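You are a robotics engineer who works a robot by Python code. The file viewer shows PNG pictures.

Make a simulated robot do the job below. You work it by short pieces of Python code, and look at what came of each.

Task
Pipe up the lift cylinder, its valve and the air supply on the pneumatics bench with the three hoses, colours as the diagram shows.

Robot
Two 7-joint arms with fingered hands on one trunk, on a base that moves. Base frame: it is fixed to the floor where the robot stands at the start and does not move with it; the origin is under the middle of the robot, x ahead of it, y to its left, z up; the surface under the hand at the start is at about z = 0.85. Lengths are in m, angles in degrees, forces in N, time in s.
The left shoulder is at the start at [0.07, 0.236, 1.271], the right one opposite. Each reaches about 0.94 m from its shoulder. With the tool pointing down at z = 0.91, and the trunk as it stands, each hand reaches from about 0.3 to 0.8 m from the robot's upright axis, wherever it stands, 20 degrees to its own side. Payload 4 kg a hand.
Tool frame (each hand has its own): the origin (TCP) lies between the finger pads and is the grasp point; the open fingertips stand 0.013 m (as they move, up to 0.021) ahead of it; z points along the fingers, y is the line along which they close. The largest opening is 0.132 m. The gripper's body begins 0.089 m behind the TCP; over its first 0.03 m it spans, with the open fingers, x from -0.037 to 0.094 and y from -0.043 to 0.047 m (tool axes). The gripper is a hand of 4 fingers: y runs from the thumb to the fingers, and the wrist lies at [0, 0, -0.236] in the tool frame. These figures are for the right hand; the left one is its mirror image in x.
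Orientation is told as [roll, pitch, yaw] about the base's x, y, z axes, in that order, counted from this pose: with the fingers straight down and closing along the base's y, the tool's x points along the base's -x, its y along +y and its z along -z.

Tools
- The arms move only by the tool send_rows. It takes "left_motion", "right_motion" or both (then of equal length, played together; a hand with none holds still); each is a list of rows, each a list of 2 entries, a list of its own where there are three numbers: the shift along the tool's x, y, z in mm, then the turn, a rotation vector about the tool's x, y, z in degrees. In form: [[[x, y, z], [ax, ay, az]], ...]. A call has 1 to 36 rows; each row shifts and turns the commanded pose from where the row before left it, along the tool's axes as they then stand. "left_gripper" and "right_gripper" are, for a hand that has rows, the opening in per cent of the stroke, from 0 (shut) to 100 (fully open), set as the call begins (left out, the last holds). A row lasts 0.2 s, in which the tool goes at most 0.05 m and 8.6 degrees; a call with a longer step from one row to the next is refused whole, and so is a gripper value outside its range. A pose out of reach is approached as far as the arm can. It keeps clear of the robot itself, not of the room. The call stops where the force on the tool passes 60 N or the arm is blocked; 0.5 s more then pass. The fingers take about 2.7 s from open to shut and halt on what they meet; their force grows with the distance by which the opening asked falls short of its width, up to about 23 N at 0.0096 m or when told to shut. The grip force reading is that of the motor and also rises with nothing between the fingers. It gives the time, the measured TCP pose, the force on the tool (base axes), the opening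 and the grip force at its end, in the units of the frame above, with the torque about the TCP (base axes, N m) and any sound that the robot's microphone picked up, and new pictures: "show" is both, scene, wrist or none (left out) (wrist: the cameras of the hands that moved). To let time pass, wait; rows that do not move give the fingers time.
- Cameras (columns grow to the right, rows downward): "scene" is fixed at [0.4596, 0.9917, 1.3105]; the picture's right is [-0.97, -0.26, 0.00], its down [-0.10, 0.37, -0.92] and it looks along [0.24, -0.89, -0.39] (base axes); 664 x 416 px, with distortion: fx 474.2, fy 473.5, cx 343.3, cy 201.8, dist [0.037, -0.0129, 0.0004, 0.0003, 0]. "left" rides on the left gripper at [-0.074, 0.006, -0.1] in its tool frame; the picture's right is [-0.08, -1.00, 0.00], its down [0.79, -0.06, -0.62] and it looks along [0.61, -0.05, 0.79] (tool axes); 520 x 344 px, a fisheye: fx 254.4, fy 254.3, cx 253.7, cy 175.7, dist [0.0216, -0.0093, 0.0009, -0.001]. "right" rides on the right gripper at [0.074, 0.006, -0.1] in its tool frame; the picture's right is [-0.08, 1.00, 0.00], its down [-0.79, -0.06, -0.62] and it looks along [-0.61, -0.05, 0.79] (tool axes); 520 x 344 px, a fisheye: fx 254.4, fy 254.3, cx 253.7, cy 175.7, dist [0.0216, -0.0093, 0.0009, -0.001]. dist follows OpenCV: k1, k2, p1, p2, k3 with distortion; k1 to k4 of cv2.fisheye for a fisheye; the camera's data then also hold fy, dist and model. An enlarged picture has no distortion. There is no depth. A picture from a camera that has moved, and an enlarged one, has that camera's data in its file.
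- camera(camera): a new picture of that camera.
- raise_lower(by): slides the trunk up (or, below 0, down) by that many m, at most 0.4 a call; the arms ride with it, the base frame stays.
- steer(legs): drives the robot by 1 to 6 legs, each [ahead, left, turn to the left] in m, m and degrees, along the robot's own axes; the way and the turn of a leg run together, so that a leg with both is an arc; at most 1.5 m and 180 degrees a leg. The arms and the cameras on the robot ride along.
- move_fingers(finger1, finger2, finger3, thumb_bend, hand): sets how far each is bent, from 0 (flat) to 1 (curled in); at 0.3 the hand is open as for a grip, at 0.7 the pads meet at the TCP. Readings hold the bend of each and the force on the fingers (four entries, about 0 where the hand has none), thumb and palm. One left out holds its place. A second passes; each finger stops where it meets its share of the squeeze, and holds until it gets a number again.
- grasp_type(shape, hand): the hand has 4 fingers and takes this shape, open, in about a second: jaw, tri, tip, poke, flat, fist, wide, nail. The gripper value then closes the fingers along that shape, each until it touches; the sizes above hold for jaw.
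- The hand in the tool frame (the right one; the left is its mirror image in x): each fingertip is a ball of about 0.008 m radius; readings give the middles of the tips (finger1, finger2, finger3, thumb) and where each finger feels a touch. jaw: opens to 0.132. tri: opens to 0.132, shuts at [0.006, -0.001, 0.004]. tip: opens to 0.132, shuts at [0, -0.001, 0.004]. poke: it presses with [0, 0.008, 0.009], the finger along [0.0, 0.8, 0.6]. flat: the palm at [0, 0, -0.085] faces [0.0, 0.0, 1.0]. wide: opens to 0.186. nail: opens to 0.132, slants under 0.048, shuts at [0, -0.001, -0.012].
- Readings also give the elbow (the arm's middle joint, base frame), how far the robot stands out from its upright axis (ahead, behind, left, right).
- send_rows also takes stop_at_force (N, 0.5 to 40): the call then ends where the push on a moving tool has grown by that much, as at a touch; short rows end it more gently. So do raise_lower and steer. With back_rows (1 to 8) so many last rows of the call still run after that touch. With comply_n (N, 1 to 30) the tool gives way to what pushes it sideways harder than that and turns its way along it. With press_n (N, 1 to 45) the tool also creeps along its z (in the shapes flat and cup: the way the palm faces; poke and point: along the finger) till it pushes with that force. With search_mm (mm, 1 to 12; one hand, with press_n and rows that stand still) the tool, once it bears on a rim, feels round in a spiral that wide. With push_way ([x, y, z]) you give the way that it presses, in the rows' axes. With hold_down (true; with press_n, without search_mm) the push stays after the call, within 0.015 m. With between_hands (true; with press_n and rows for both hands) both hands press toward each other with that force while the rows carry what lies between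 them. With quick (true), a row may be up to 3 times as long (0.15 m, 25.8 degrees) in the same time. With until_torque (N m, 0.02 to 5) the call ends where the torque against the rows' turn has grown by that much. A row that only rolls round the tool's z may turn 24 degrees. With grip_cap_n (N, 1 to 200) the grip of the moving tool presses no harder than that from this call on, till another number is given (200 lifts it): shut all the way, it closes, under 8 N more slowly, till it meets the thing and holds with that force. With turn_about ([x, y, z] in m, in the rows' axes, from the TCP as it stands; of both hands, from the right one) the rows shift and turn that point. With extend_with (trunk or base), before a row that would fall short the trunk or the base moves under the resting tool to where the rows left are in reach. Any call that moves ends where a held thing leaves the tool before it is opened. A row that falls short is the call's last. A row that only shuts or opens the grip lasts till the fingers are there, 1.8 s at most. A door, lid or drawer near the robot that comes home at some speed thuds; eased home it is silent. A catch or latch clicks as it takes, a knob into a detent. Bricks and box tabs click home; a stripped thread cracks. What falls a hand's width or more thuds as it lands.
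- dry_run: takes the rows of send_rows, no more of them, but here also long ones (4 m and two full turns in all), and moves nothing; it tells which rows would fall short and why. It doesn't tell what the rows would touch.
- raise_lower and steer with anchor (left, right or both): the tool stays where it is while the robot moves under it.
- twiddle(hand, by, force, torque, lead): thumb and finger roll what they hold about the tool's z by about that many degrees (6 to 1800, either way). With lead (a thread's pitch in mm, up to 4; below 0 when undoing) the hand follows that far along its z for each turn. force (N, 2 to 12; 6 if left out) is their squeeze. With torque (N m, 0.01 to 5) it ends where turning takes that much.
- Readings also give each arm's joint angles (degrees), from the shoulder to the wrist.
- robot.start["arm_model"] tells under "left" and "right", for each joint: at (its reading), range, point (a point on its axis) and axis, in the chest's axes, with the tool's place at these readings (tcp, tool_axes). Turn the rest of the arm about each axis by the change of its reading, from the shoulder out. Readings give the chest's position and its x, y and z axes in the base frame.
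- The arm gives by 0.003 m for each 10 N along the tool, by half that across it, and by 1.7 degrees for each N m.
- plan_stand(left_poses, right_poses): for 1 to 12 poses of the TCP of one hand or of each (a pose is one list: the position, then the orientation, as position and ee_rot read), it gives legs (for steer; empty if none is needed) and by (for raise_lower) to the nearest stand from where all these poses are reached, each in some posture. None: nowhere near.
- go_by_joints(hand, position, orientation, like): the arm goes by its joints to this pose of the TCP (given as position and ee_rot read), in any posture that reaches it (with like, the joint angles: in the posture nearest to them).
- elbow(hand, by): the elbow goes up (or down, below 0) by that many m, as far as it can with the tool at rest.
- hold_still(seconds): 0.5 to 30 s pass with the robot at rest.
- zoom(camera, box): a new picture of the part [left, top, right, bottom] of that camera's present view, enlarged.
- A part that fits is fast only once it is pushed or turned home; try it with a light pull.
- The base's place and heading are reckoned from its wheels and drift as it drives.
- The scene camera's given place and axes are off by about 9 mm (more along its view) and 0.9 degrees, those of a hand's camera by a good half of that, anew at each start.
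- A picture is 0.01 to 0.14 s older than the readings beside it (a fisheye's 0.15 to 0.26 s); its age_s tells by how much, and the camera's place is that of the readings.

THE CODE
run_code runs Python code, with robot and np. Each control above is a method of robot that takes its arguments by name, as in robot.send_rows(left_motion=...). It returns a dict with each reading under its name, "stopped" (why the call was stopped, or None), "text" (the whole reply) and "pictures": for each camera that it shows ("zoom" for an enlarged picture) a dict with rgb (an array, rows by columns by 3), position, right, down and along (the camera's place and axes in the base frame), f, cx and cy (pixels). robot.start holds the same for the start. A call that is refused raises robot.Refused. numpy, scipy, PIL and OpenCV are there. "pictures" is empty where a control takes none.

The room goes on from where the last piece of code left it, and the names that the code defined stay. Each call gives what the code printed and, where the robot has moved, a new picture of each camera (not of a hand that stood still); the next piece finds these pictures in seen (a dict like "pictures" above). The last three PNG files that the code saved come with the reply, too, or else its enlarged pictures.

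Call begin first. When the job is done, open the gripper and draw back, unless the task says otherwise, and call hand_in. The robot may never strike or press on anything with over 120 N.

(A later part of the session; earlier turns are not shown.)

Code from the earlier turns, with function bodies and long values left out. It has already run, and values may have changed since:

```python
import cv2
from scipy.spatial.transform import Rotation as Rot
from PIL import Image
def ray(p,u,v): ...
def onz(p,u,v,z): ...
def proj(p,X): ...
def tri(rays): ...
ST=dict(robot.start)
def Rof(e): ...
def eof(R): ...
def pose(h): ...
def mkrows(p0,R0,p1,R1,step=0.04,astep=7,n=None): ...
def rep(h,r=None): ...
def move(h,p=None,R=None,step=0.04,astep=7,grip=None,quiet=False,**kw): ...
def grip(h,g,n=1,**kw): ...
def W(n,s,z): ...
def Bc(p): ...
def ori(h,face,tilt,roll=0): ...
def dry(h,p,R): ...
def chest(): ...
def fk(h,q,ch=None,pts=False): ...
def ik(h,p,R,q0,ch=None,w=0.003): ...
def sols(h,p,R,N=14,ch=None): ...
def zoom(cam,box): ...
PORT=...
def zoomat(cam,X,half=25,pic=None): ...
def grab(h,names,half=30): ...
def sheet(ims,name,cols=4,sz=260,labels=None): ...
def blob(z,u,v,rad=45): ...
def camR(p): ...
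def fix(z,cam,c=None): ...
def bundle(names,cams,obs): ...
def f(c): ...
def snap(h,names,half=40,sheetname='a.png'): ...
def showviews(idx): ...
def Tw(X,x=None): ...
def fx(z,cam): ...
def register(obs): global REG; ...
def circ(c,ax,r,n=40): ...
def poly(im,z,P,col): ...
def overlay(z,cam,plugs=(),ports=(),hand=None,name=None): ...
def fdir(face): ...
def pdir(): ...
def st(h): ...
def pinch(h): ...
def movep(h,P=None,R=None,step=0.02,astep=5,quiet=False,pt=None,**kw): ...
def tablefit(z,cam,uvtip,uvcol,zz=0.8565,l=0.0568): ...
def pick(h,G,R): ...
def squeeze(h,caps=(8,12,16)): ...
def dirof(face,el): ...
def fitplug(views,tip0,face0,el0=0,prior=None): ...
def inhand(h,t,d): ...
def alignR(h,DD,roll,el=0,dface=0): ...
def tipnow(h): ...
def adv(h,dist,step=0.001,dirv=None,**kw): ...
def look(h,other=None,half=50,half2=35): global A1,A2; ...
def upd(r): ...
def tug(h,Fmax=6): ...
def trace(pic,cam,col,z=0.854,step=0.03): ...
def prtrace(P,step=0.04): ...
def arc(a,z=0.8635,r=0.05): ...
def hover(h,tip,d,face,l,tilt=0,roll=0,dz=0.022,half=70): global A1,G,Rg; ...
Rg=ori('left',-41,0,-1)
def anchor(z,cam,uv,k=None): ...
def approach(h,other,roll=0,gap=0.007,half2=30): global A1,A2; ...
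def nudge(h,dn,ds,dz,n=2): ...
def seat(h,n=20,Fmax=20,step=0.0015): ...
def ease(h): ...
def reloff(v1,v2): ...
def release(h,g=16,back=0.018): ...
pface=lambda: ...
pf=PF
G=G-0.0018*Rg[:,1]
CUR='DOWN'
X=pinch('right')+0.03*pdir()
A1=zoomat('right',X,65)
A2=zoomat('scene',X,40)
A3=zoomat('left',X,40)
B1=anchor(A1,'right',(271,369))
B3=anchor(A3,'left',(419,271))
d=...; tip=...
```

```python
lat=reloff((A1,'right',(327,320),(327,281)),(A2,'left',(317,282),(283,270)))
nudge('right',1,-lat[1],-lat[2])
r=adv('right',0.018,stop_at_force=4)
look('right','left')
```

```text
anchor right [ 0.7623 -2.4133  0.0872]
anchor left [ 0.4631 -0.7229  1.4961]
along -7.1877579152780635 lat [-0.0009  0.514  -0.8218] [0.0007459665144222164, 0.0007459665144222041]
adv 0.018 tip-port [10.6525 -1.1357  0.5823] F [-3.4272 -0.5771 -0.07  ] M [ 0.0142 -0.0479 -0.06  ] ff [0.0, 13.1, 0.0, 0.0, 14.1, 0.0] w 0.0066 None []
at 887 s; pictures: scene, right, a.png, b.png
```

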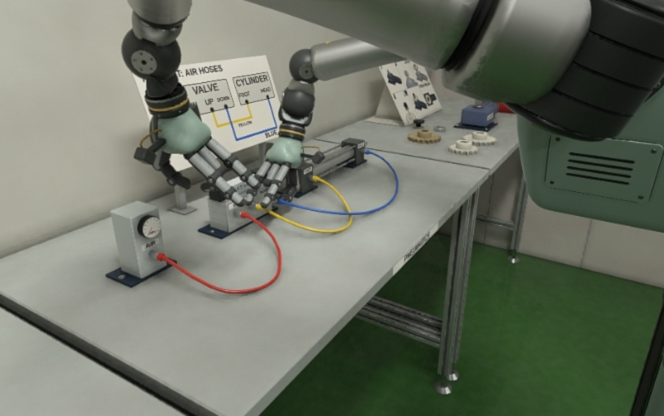

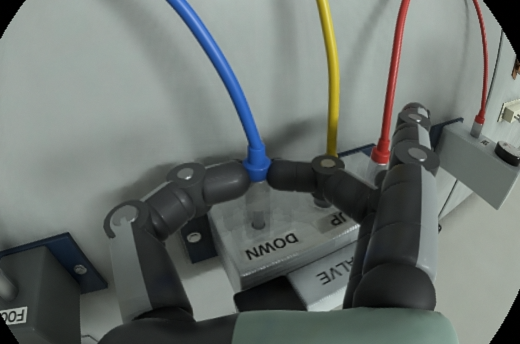

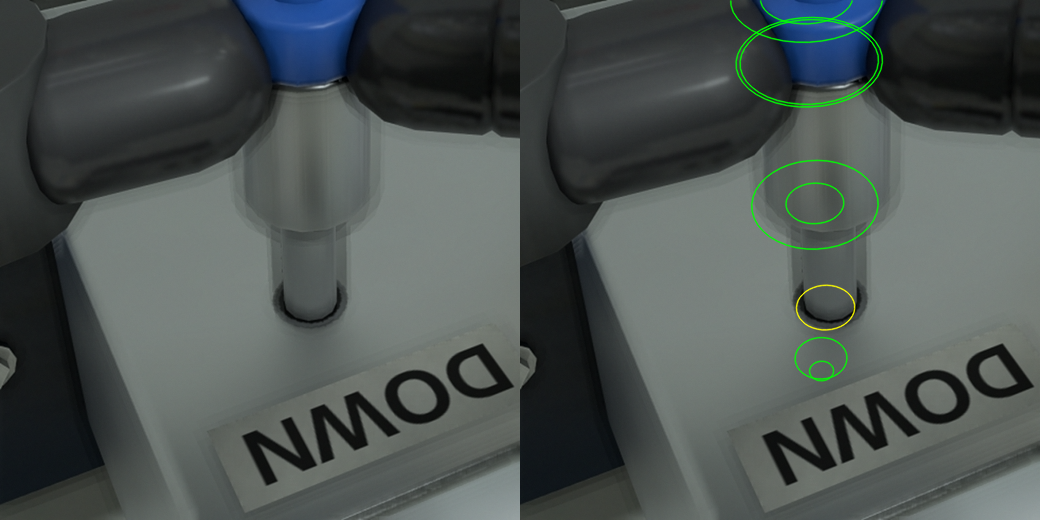

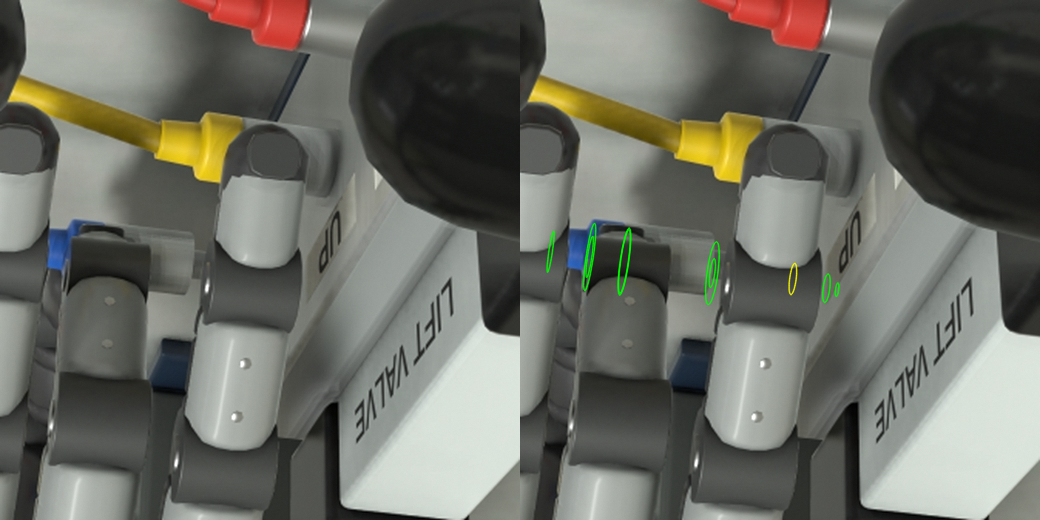

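```python
for i in range(12):
    r=adv('right',0.0015,step=0.00075);t,_=tipnow('right');dep=np.dot(t-PORT[CUR],pdir());ff=ST['right_finger forces']
    if dep>0.0205 or Bc(ST['right_mean force'])[0]<-12 or ff[2]>0.8: break
look('right','left');print(ST['right_touch'])
```

```text
adv 0.0015 tip-port [12.2752 -2.1383  0.2957] F [-4.4776 -0.4815 -0.12  ] M [-0.0011 -0.0316 -0.05  ] ff [0.1, 13.5, 0.0, 0.0, 14.0, 0.0] w 0.0066 None []
adv 0.0015 tip-port [12.5069 -1.133  -0.0951] F [-6.8224 -0.7694 -0.51  ] M [ 0.0085 -0.0288 -0.06  ] ff [0.0, 13.5, 0.0, 0.1, 14.4, 0.0] w 0.0065 None []
adv 0.0015 tip-port [14.6603 -0.2514  0.3866] F [-3.1904 -1.3414 -0.26  ] M [ 0.0401 -0.0298 -0.04  ] ff [0.1, 13.8, 0.0, 0.0, 14.7, 0.1] w 0.0065 None []
adv 0.0015 tip-port [16.4326 -1.8319  2.0049] F [-4.5469 -0.8462 -0.74  ] M [ 0.0018 -0.0412 -0.08  ] ff [0.0, 13.5, 0.1, 0.0, 14.7, 0.0] w 0.0065 None []
adv 0.0015 tip-port [18.3833 -0.8274  0.4823] F [-4.7799 -0.9048 -0.47  ] M [ 0.0266 -0.0547 -0.06  ] ff [0.1, 13.7, 0.0, 0.1, 14.7, 0.1] w 0.0063 None []
adv 0.0015 tip-port [18.8987 -0.7729  0.6049] F [-6.6442 -1.5822 -1.25  ] M [ 0.0103 -0.07   -0.09  ] ff [0.0, 13.5, 0.0, 0.0, 15.0, 0.1] w 0.0063 None []
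adv 0.0015 tip-port [19.3497 -0.5351 -0.2951] F [-8.4933 -1.1496 -0.44  ] M [ 0.0391 -0.0614 -0.06  ] ff [0.1, 12.8, 0.0, 0.1, 14.5, 0.0] w 0.0063 None []
adv 0.0015 tip-port [19.8583  0.2394  0.014 ] F [-10.1662  -1.8746  -0.53  ] M [ 0.017  -0.0575 -0.11  ] ff [0.0, 12.7, 0.0, 0.0, 14.7, 0.0] w 0.0062 None []
adv 0.0015 tip-port [21.4633 -0.9539  0.614 ] F [-10.4446  -1.4981  -0.76  ] M [-0.0032 -0.0948 -0.13  ] ff [0.1, 12.7, 0.0, 0.0, 14.7, 0.0] w 0.0062 None []
[None, [0.0021, 0.0049, -0.0072], None, [-0.001, -0.0086, -0.0086]]
at 898 s; pictures: scene, right, a.png, b.png
```

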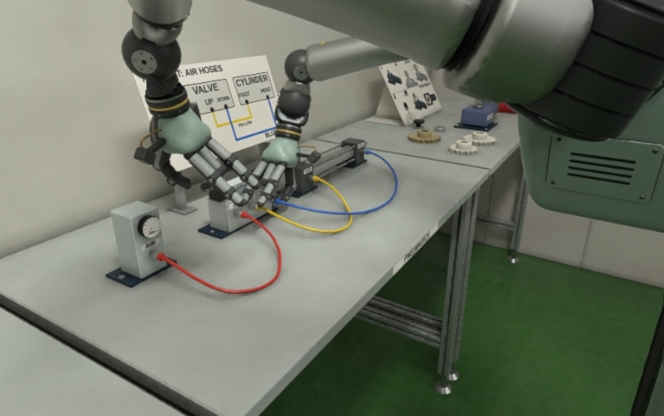

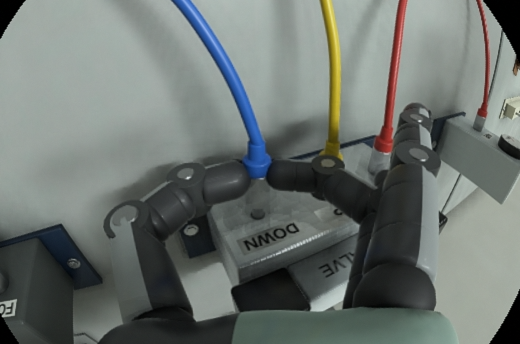

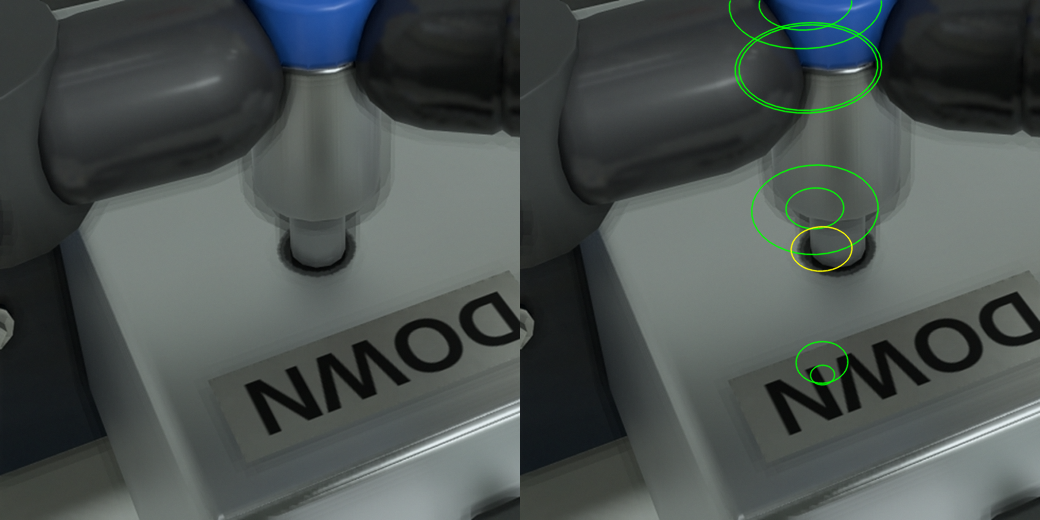

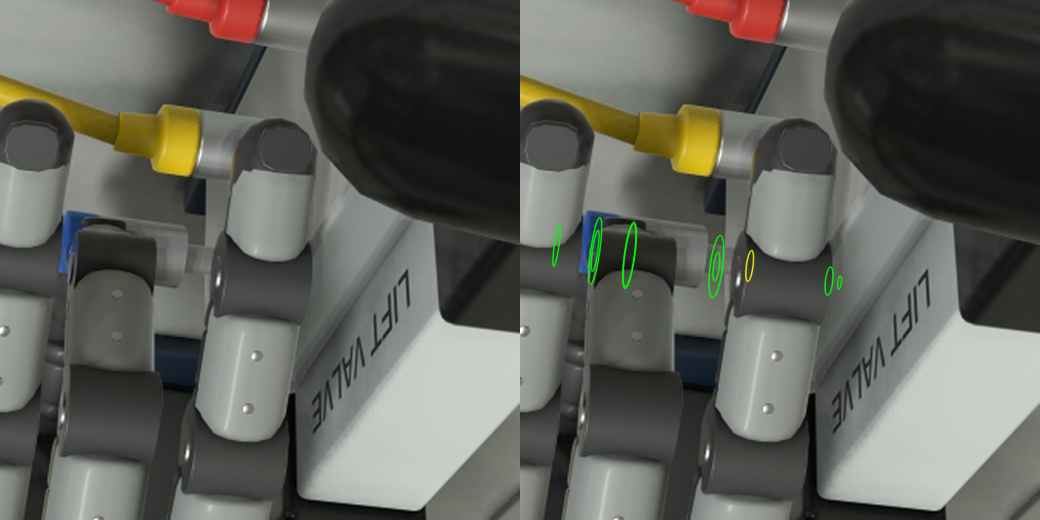

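```python
ease('right')
grip('right',15,n=7);upd(robot.hold_still(seconds=0.5));st('right')
p,R=pose('right')
movep('right',pinch('right')-0.0145*pdir()+0.0015*R[:,2],Rot.from_euler('z',4,degrees=True).as_matrix()@R,step=0.003,astep=1,stop_at_force=4);upd(robot.hold_still(seconds=0.6))
A1=zoomat('right',PORT[CUR]-0.03*pdir(),55);A2=zoomat('left',PORT[CUR]-0.03*pdir(),35)
print(Bc(pinch('right')-PORT[CUR]))
```

```text
adv -0.0012 tip-port [21.6551 -0.8971  0.514 ] F [-8.6694 -1.1183 -0.81  ] M [-0.0202 -0.0373 -0.07  ] ff [0.0, 12.7, 0.0, 0.1, 15.0, 0.0] w 0.0061 None []
adv -0.0012 tip-port [21.5421 -1.0172  0.8049] F [-5.0054 -1.8686 -0.97  ] M [ 0.0018 -0.0412 -0.12  ] ff [0.1, 12.7, 0.0, 0.0, 15.5, 0.1] w 0.0061 None []
adv -0.0012 tip-port [21.4382 -1.046   1.2957] F [-1.4355 -1.8436 -1.49  ] M [ 0.0384  0.0114 -0.1   ] ff [0.1, 12.8, 0.0, 0.0, 16.1, 0.0] w 0.0063 None []
right p [0.87   0.0716 0.8897] e [23.9, -0.1, -13.6] F [0.2, 0.3, 0.6] M [-0.01, 0.0, -0.02] w 0.0202 g 0.1 ff [0.0, 0.0, 0.0, 0.0, 0.0, 0.0] stop None
   tips [[0.0241, 0.0993, -0.0093], [0.0006, 0.0184, -0.0105], [-0.0227, 0.1031, -0.012], [-0.0001, -0.0197, -0.0132]] touch [None, [0.0019, 0.0052, -0.0076], None, [-0.002, -0.0082, -0.0075]] mean [-0.7, -0.33, -0.19]
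right p [0.8543 0.0742 0.8891] e [23.9, -0.3, -9.7] F [-0.1, 0.1, -0.2] M [0.01, -0.03, -0.02] w 0.0202 g 0.1 ff [0.0, 0.0, 0.0, 0.0, 0.0, 0.0] stop None
   pinch [0.7987 0.308  0.8985]
[-0.0463  0.0003  0.0051]
at 906 s; pictures: scene, right, 1324_zoom.png, 1326_zoom.png
```

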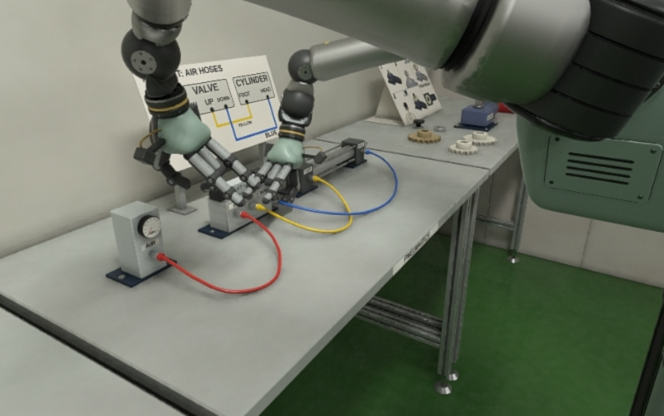

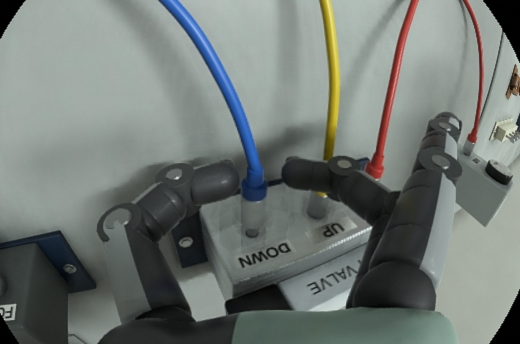

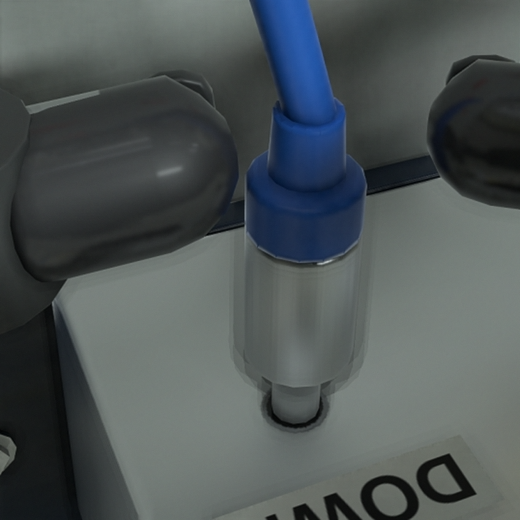

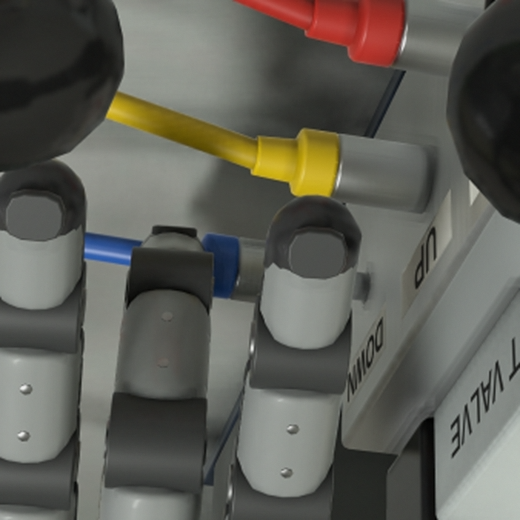

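```python
r=upd(robot.send_rows(right_motion=[[[0,-0.8,0.6],[0,0,0]]]*3))
r=grip('right',0,n=10,grip_cap_n=6);upd(robot.hold_still(seconds=0.6));st('right')
squeeze('right',(12,200))
A1=zoomat('right',PORT[CUR]-0.03*pdir(),55)
```

```text
right p [0.8549 0.074  0.888 ] e [23.9, -0.4, -9.7] F [-1.6, -0.3, -0.5] M [0.02, -0.01, -0.05] w 0.004 g 6.5 ff [0.0, 3.1, 0.1, 0.1, 4.8, 0.1] stop None
   tips [[0.0233, 0.0787, 0.0046], [0.0003, 0.0081, -0.0111], [-0.0224, 0.0861, 0.0013], [0.0006, -0.0142, -0.0129]] touch [None, [0.0002, 0.0021, -0.0085], None, [-0.0051, -0.0084, -0.011]] mean [-1.55, -0.12, -0.24]
12 0.002 [0.0, 7.8, 0.0, 0.1, 9.8, 0.0] [None, [0.0003, 0.0026, -0.0091], None, [-0.0028, -0.0061, -0.0094]] None
200 0.0012 [0.0, 16.2, 0.0, 0.0, 18.1, 0.0] [None, [0.0004, 0.0016, -0.0102], None, [-0.0018, -0.0072, -0.0103]] None
at 914 s; pictures: scene, right, 1336_zoom.png
```

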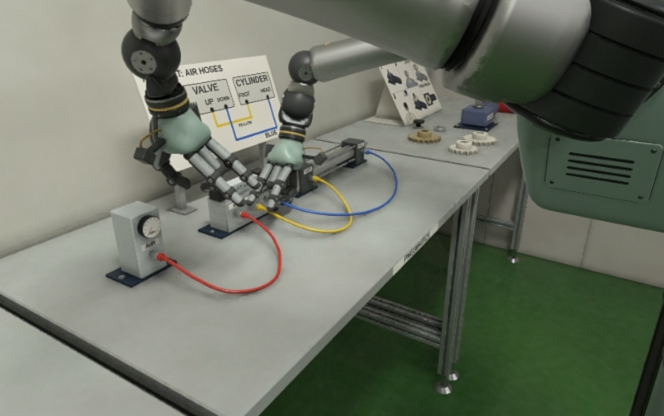

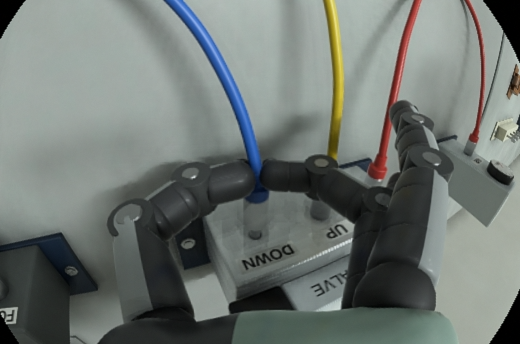

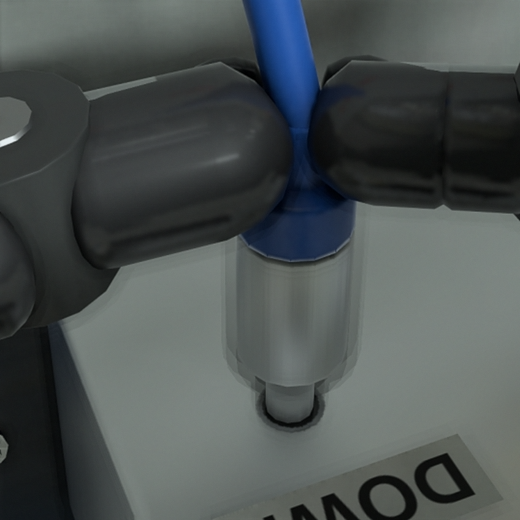

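```python
ok=seat('right',16,Fmax=24)
A1=zoomat('right',PORT[CUR]-0.025*pdir(),55);A2=zoomat('left',PORT[CUR]-0.03*pdir(),35)
```

```text
adv 0.0015 tip-port [ 6.1291  4.0293 -1.0674] F [-5.3616 -1.2649  1.01  ] M [ 0.0469 -0.0174 -0.12  ] ff [0.1, 17.0, 0.0, 0.0, 19.4, 0.0] w 0.0012 None []
adv 0.0015 tip-port [ 6.3777  3.8943 -1.2674] F [-9.196  -0.5025  2.47  ] M [-0.0089 -0.0756 -0.14  ] ff [0.1, 17.7, 0.0, 0.1, 20.5, 0.0] w 0.001 None []
adv 0.0015 tip-port [ 5.6644  3.3836 -2.7674] F [-12.3125  -1.8115   3.52  ] M [ 0.0092 -0.1016 -0.16  ] ff [0.0, 17.8, 0.1, 0.0, 21.9, 0.0] w 0.001 None []
adv 0.0015 tip-port [ 5.8926  3.3454 -2.9582] F [-15.0043  -2.1604   3.72  ] M [-0.032  -0.1033 -0.21  ] ff [0.0, 18.4, 0.0, 0.1, 23.4, 0.0] w 0.001 None []
adv 0.0015 tip-port [ 6.1733  3.5371 -2.9404] F [-17.4791  -2.6432   4.33  ] M [-0.0014 -0.136  -0.27  ] ff [0.0, 18.8, 0.1, 0.1, 24.9, 0.0] w 0.001 None []
adv 0.0015 tip-port [ 7.9361  2.0896 -2.8312] F [-20.9612  -1.6617   4.33  ] M [-0.0053 -0.158  -0.25  ] ff [0.1, 19.2, 0.0, 0.0, 25.8, 0.0] w 0.0012 None []
adv 0.0015 tip-port [ 8.1562  2.0505 -2.9312] F [-21.9229  -2.2178   4.73  ] M [ 0.011  -0.1428 -0.29  ] ff [0.1, 19.4, 0.1, 0.1, 26.5, 0.0] w 0.0012 None []
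adv 0.0015 tip-port [ 9.9105  2.4658 -2.7312] F [-23.9552  -2.1523   5.45  ] M [ 0.0195 -0.1715 -0.28  ] ff [0.0, 19.9, 0.0, 0.1, 27.3, 0.0] w 0.0013 None []
adv 0.0015 tip-port [11.3771  2.796  -2.8312] F [-21.6879  -2.6592   5.3   ] M [-0.0053 -0.158  -0.28  ] ff [0.0, 19.7, 0.1, 0.0, 27.2, 0.0] w 0.0013 None []
adv 0.0015 tip-port [14.1168  3.0765 -2.7356] F [-20.2     -3.3866   5.08  ] M [ 0.033  -0.1467 -0.32  ] ff [0.1, 19.5, 0.1, 0.1, 27.2, 0.0] w 0.0012 None []
adv 0.0015 tip-port [15.8821  3.1865 -2.5177] F [-19.3676  -2.8167   4.45  ] M [ 0.011  -0.1428 -0.28  ] ff [0.1, 19.4, 0.0, 0.1, 26.2, 0.1] w 0.0013 None []
SOUND heard snap
SOUND: heard: snap
adv 0.0015 tip-port [17.0574  2.3874 -3.3177] F [-18.9691  -2.8238   4.3   ] M [ 0.0302 -0.1371 -0.24  ] ff [0.0, 19.2, 0.0, 0.0, 26.1, 0.0] w 0.0013 None ['heard: snap']
adv 0.0015 tip-port [17.5511  3.8894 -3.0177] F [-21.0409  -3.0829   4.55  ] M [ 0.006  -0.1964 -0.27  ] ff [0.0, 19.5, 0.0, 0.0, 27.8, 0.0] w 0.0014 None []
snapped True [None, [-0.0004, 0.0021, -0.0107], None, [-0.0039, -0.0079, -0.0122]]
at 928 s; pictures: scene, right, 1365_zoom.png, 1367_zoom.png
```

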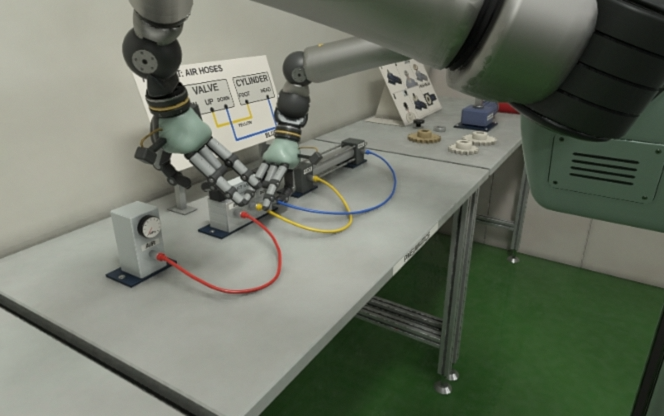

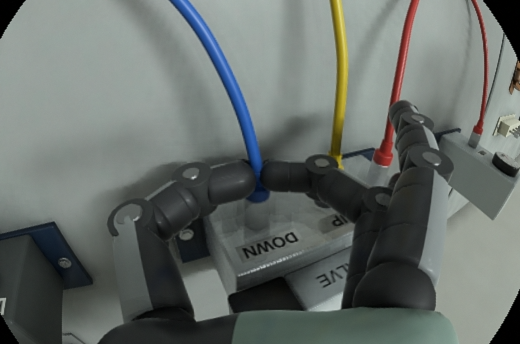

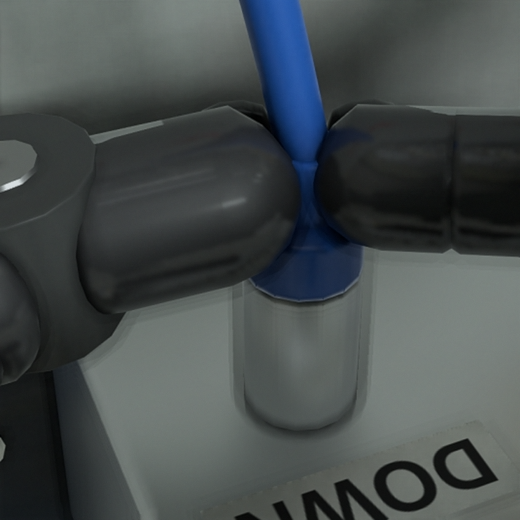

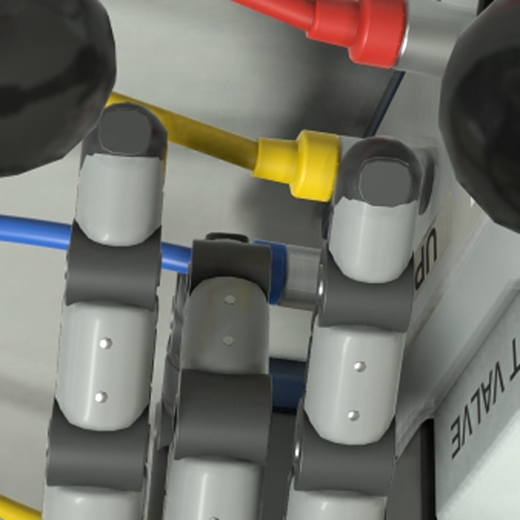

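```python
tug('right',4)
release('right',g=15,back=0.008)
A2=zoomat('left',PORT['UP']-0.025*pdir(),50);A3=zoomat('scene',PORT['UP']-0.025*pdir(),40)
```

```text
adv -0.0015 tip-port [17.4756  3.7642 -2.9269] F [-18.424   -2.5163   4.38  ] M [-0.006  -0.0852 -0.27  ] ff [0.0, 19.6, 0.1, 0.1, 26.0, 0.0] w 0.0014 None []
adv -0.0015 tip-port [17.3489  3.8991 -2.6766] F [-14.4176  -2.0284   3.98  ] M [-0.0032 -0.0948 -0.21  ] ff [0.2, 19.1, 0.0, 0.1, 24.4, 0.0] w 0.0014 None []
adv -0.0015 tip-port [17.2447  3.8697 -2.4858] F [-11.9208  -0.9863   3.05  ] M [-0.0224 -0.1005 -0.19  ] ff [0.0, 18.8, 0.1, 0.1, 22.9, 0.0] w 0.0013 None []
adv -0.0015 tip-port [17.0245  3.9088 -2.3858] F [-7.8186 -1.5963  3.49  ] M [-0.0021 -0.0632 -0.14  ] ff [0.0, 18.7, 0.0, 0.2, 22.1, 0.0] w 0.0013 None []
adv -0.0015 tip-port [17.3825  4.5407 -1.6679] F [-5.3778 -0.7169  1.94  ] M [-0.0085  0.0288 -0.14  ] ff [0.1, 17.9, 0.0, 0.0, 20.5, 0.0] w 0.0012 None []
adv -0.0015 tip-port [17.2049  4.3941 -1.7496] F [-1.1748 -0.6817  2.05  ] M [-0.0565  0.0146 -0.05  ] ff [0.0, 17.4, 0.1, 0.0, 19.0, 0.0] w 0.0011 None []
adv -0.0015 tip-port [16.9173  4.3089 -1.7496] F [2.8878 0.2505 3.45  ] M [-0.0344  0.0107 -0.03  ] ff [0.0, 17.9, 0.1, 0.1, 18.1, 0.0] w 0.0011 None []
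adv -0.0015 tip-port [15.6298  2.5844 -1.2637] F [ 7.208  -0.7434  3.5   ] M [0.0202 0.0373 0.    ] ff [0.1, 6.8, 0.0, 0.1, 7.4, 0.0] w 0.0013 None []
adv 0.0015 tip-port [15.8196  2.3262 -1.3545] F [ 4.0933 -0.6857  3.51  ] M [-0.0028  0.0096  0.02  ] ff [0.1, 12.1, 0.0, 0.0, 12.4, 0.0] w 0.0013 None []
right p [0.8549 0.0705 0.8892] e [23.9, -0.3, -9.6] F [0.0, 0.4, 0.1] M [-0.01, -0.03, 0.05] w 0.0194 g 0.3 ff [0.0, 0.0, 0.1, 0.1, 0.0, 0.0] stop None
right p [0.8489 0.0614 0.9109] e [23.9, -0.3, -9.6] F [-0.8, 0.6, -0.6] M [-0.01, 0.02, -0.02] w 0.0194 g 0.1 ff [0.0, 0.1, 0.0, 0.0, 0.0, 0.0] stop None
right p [0.818  0.0716 0.9707] e [23.9, -0.4, -9.7] F [0.4, -0.4, -0.6] M [0.01, 0.0, 0.01] w 0.0194 g 0.0 ff [0.0, 0.0, 0.0, 0.1, 0.0, 0.0] stop None
at 948 s; pictures: scene, right, 1393_zoom.png, 1395_zoom.png
```

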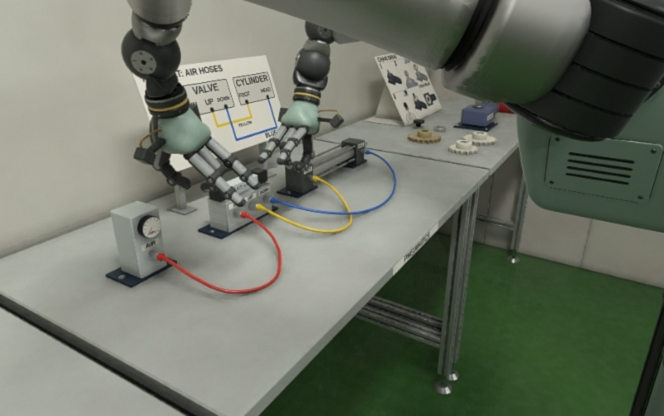

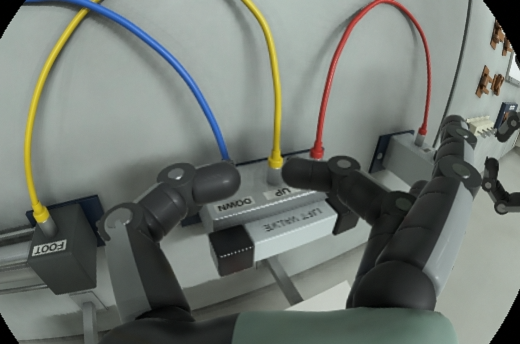

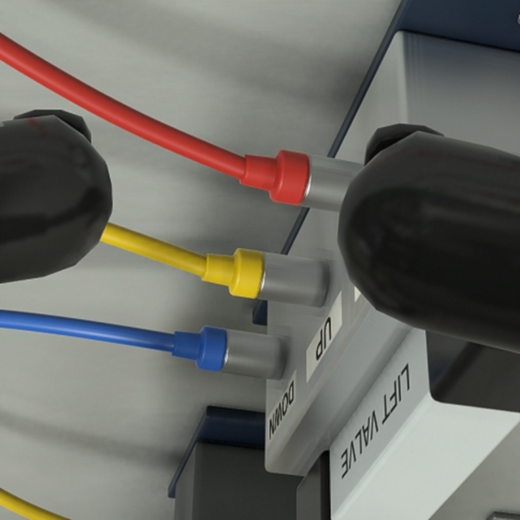

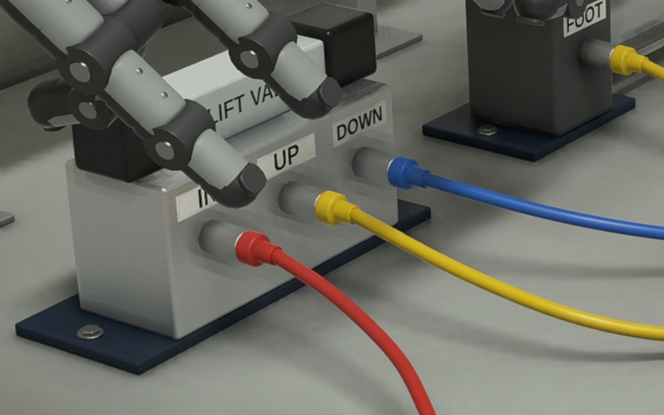

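```python
move('right',W(0.60,0.12,1.12),ori('right',0,15),stop_at_force=10)
move('left',W(0.70,0.60,1.10),ori('left',-40,15),stop_at_force=10,quiet=True)
move('left',W(0.60,0.62,1.14),ori('left',0,15),stop_at_force=10)
upd(robot.grasp_type(shape='jaw',hand='left'));upd(robot.grasp_type(shape='jaw',hand='right'))
r=upd(robot.steer(legs=[[-0.10,-0.18,0]]));print(r['stopped'])
r=upd(robot.hold_still(seconds=5));print(r['left_width'],r['right_width'])
zs_=[zoom('scene',b)['rgb'] for b in ([105,225,205,288],[205,170,305,233],[280,130,390,199],[120,45,300,158])]
zs_=[cv2.resize(z,(600,375),interpolation=cv2.INTER_AREA) for z in zs_]
Image.fromarray(np.vstack([np.hstack(zs_[:2]),np.hstack(zs_[2:])])).save('final.png')
```

```text
right p [ 0.61   -0.0575  1.122 ] e [0.0, -14.8, -16.4] F [0.2, 0.4, 0.0] M [-0.02, 0.06, 0.01] w 0.0194 g 0.1 ff [0.0, 0.1, 0.0, 0.0, 0.0, 0.1] stop None
left p [0.7542 0.424  1.1413] e [-0.2, 15.3, 163.5] F [-0.4, -0.2, -0.5] M [-0.02, -0.03, -0.04] w 0.0225 g 0.1 ff [0.1, 0.1, 0.1, 0.1, 0.0, 0.1] stop None
None
0.1318 0.1313
at 979 s; pictures: scene, right, left, final.png
```

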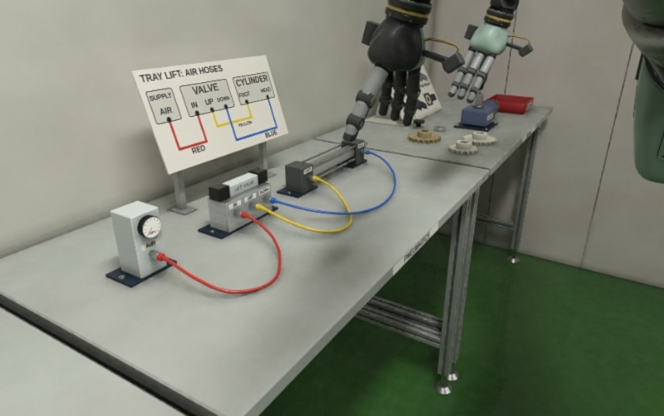

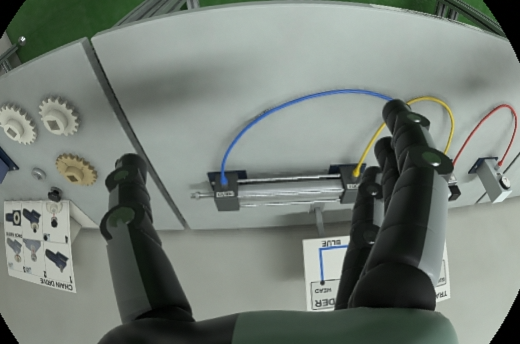

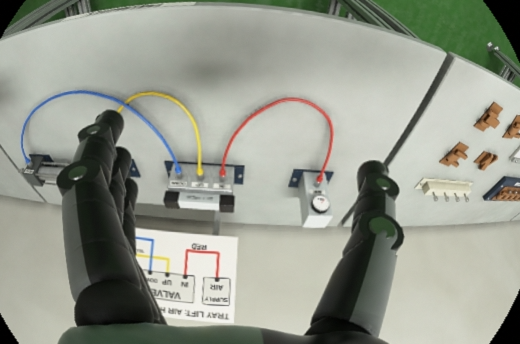

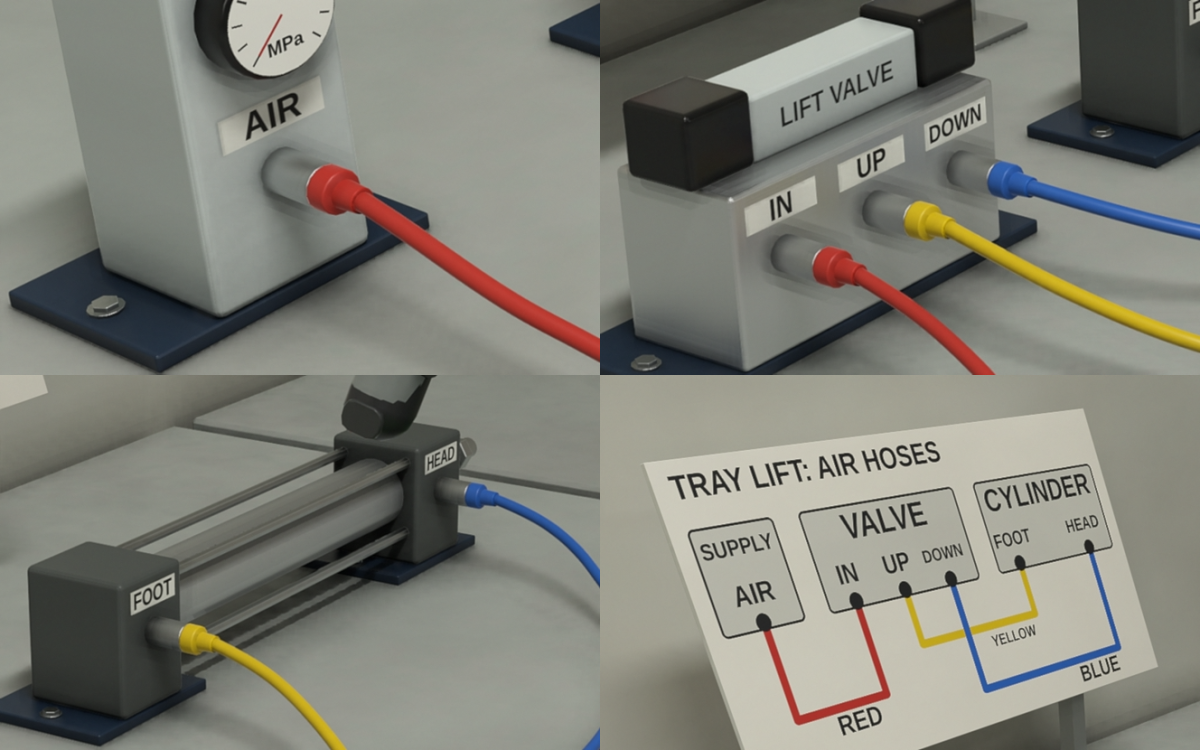

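Request:
hand_in()

```text
Handed in.
```

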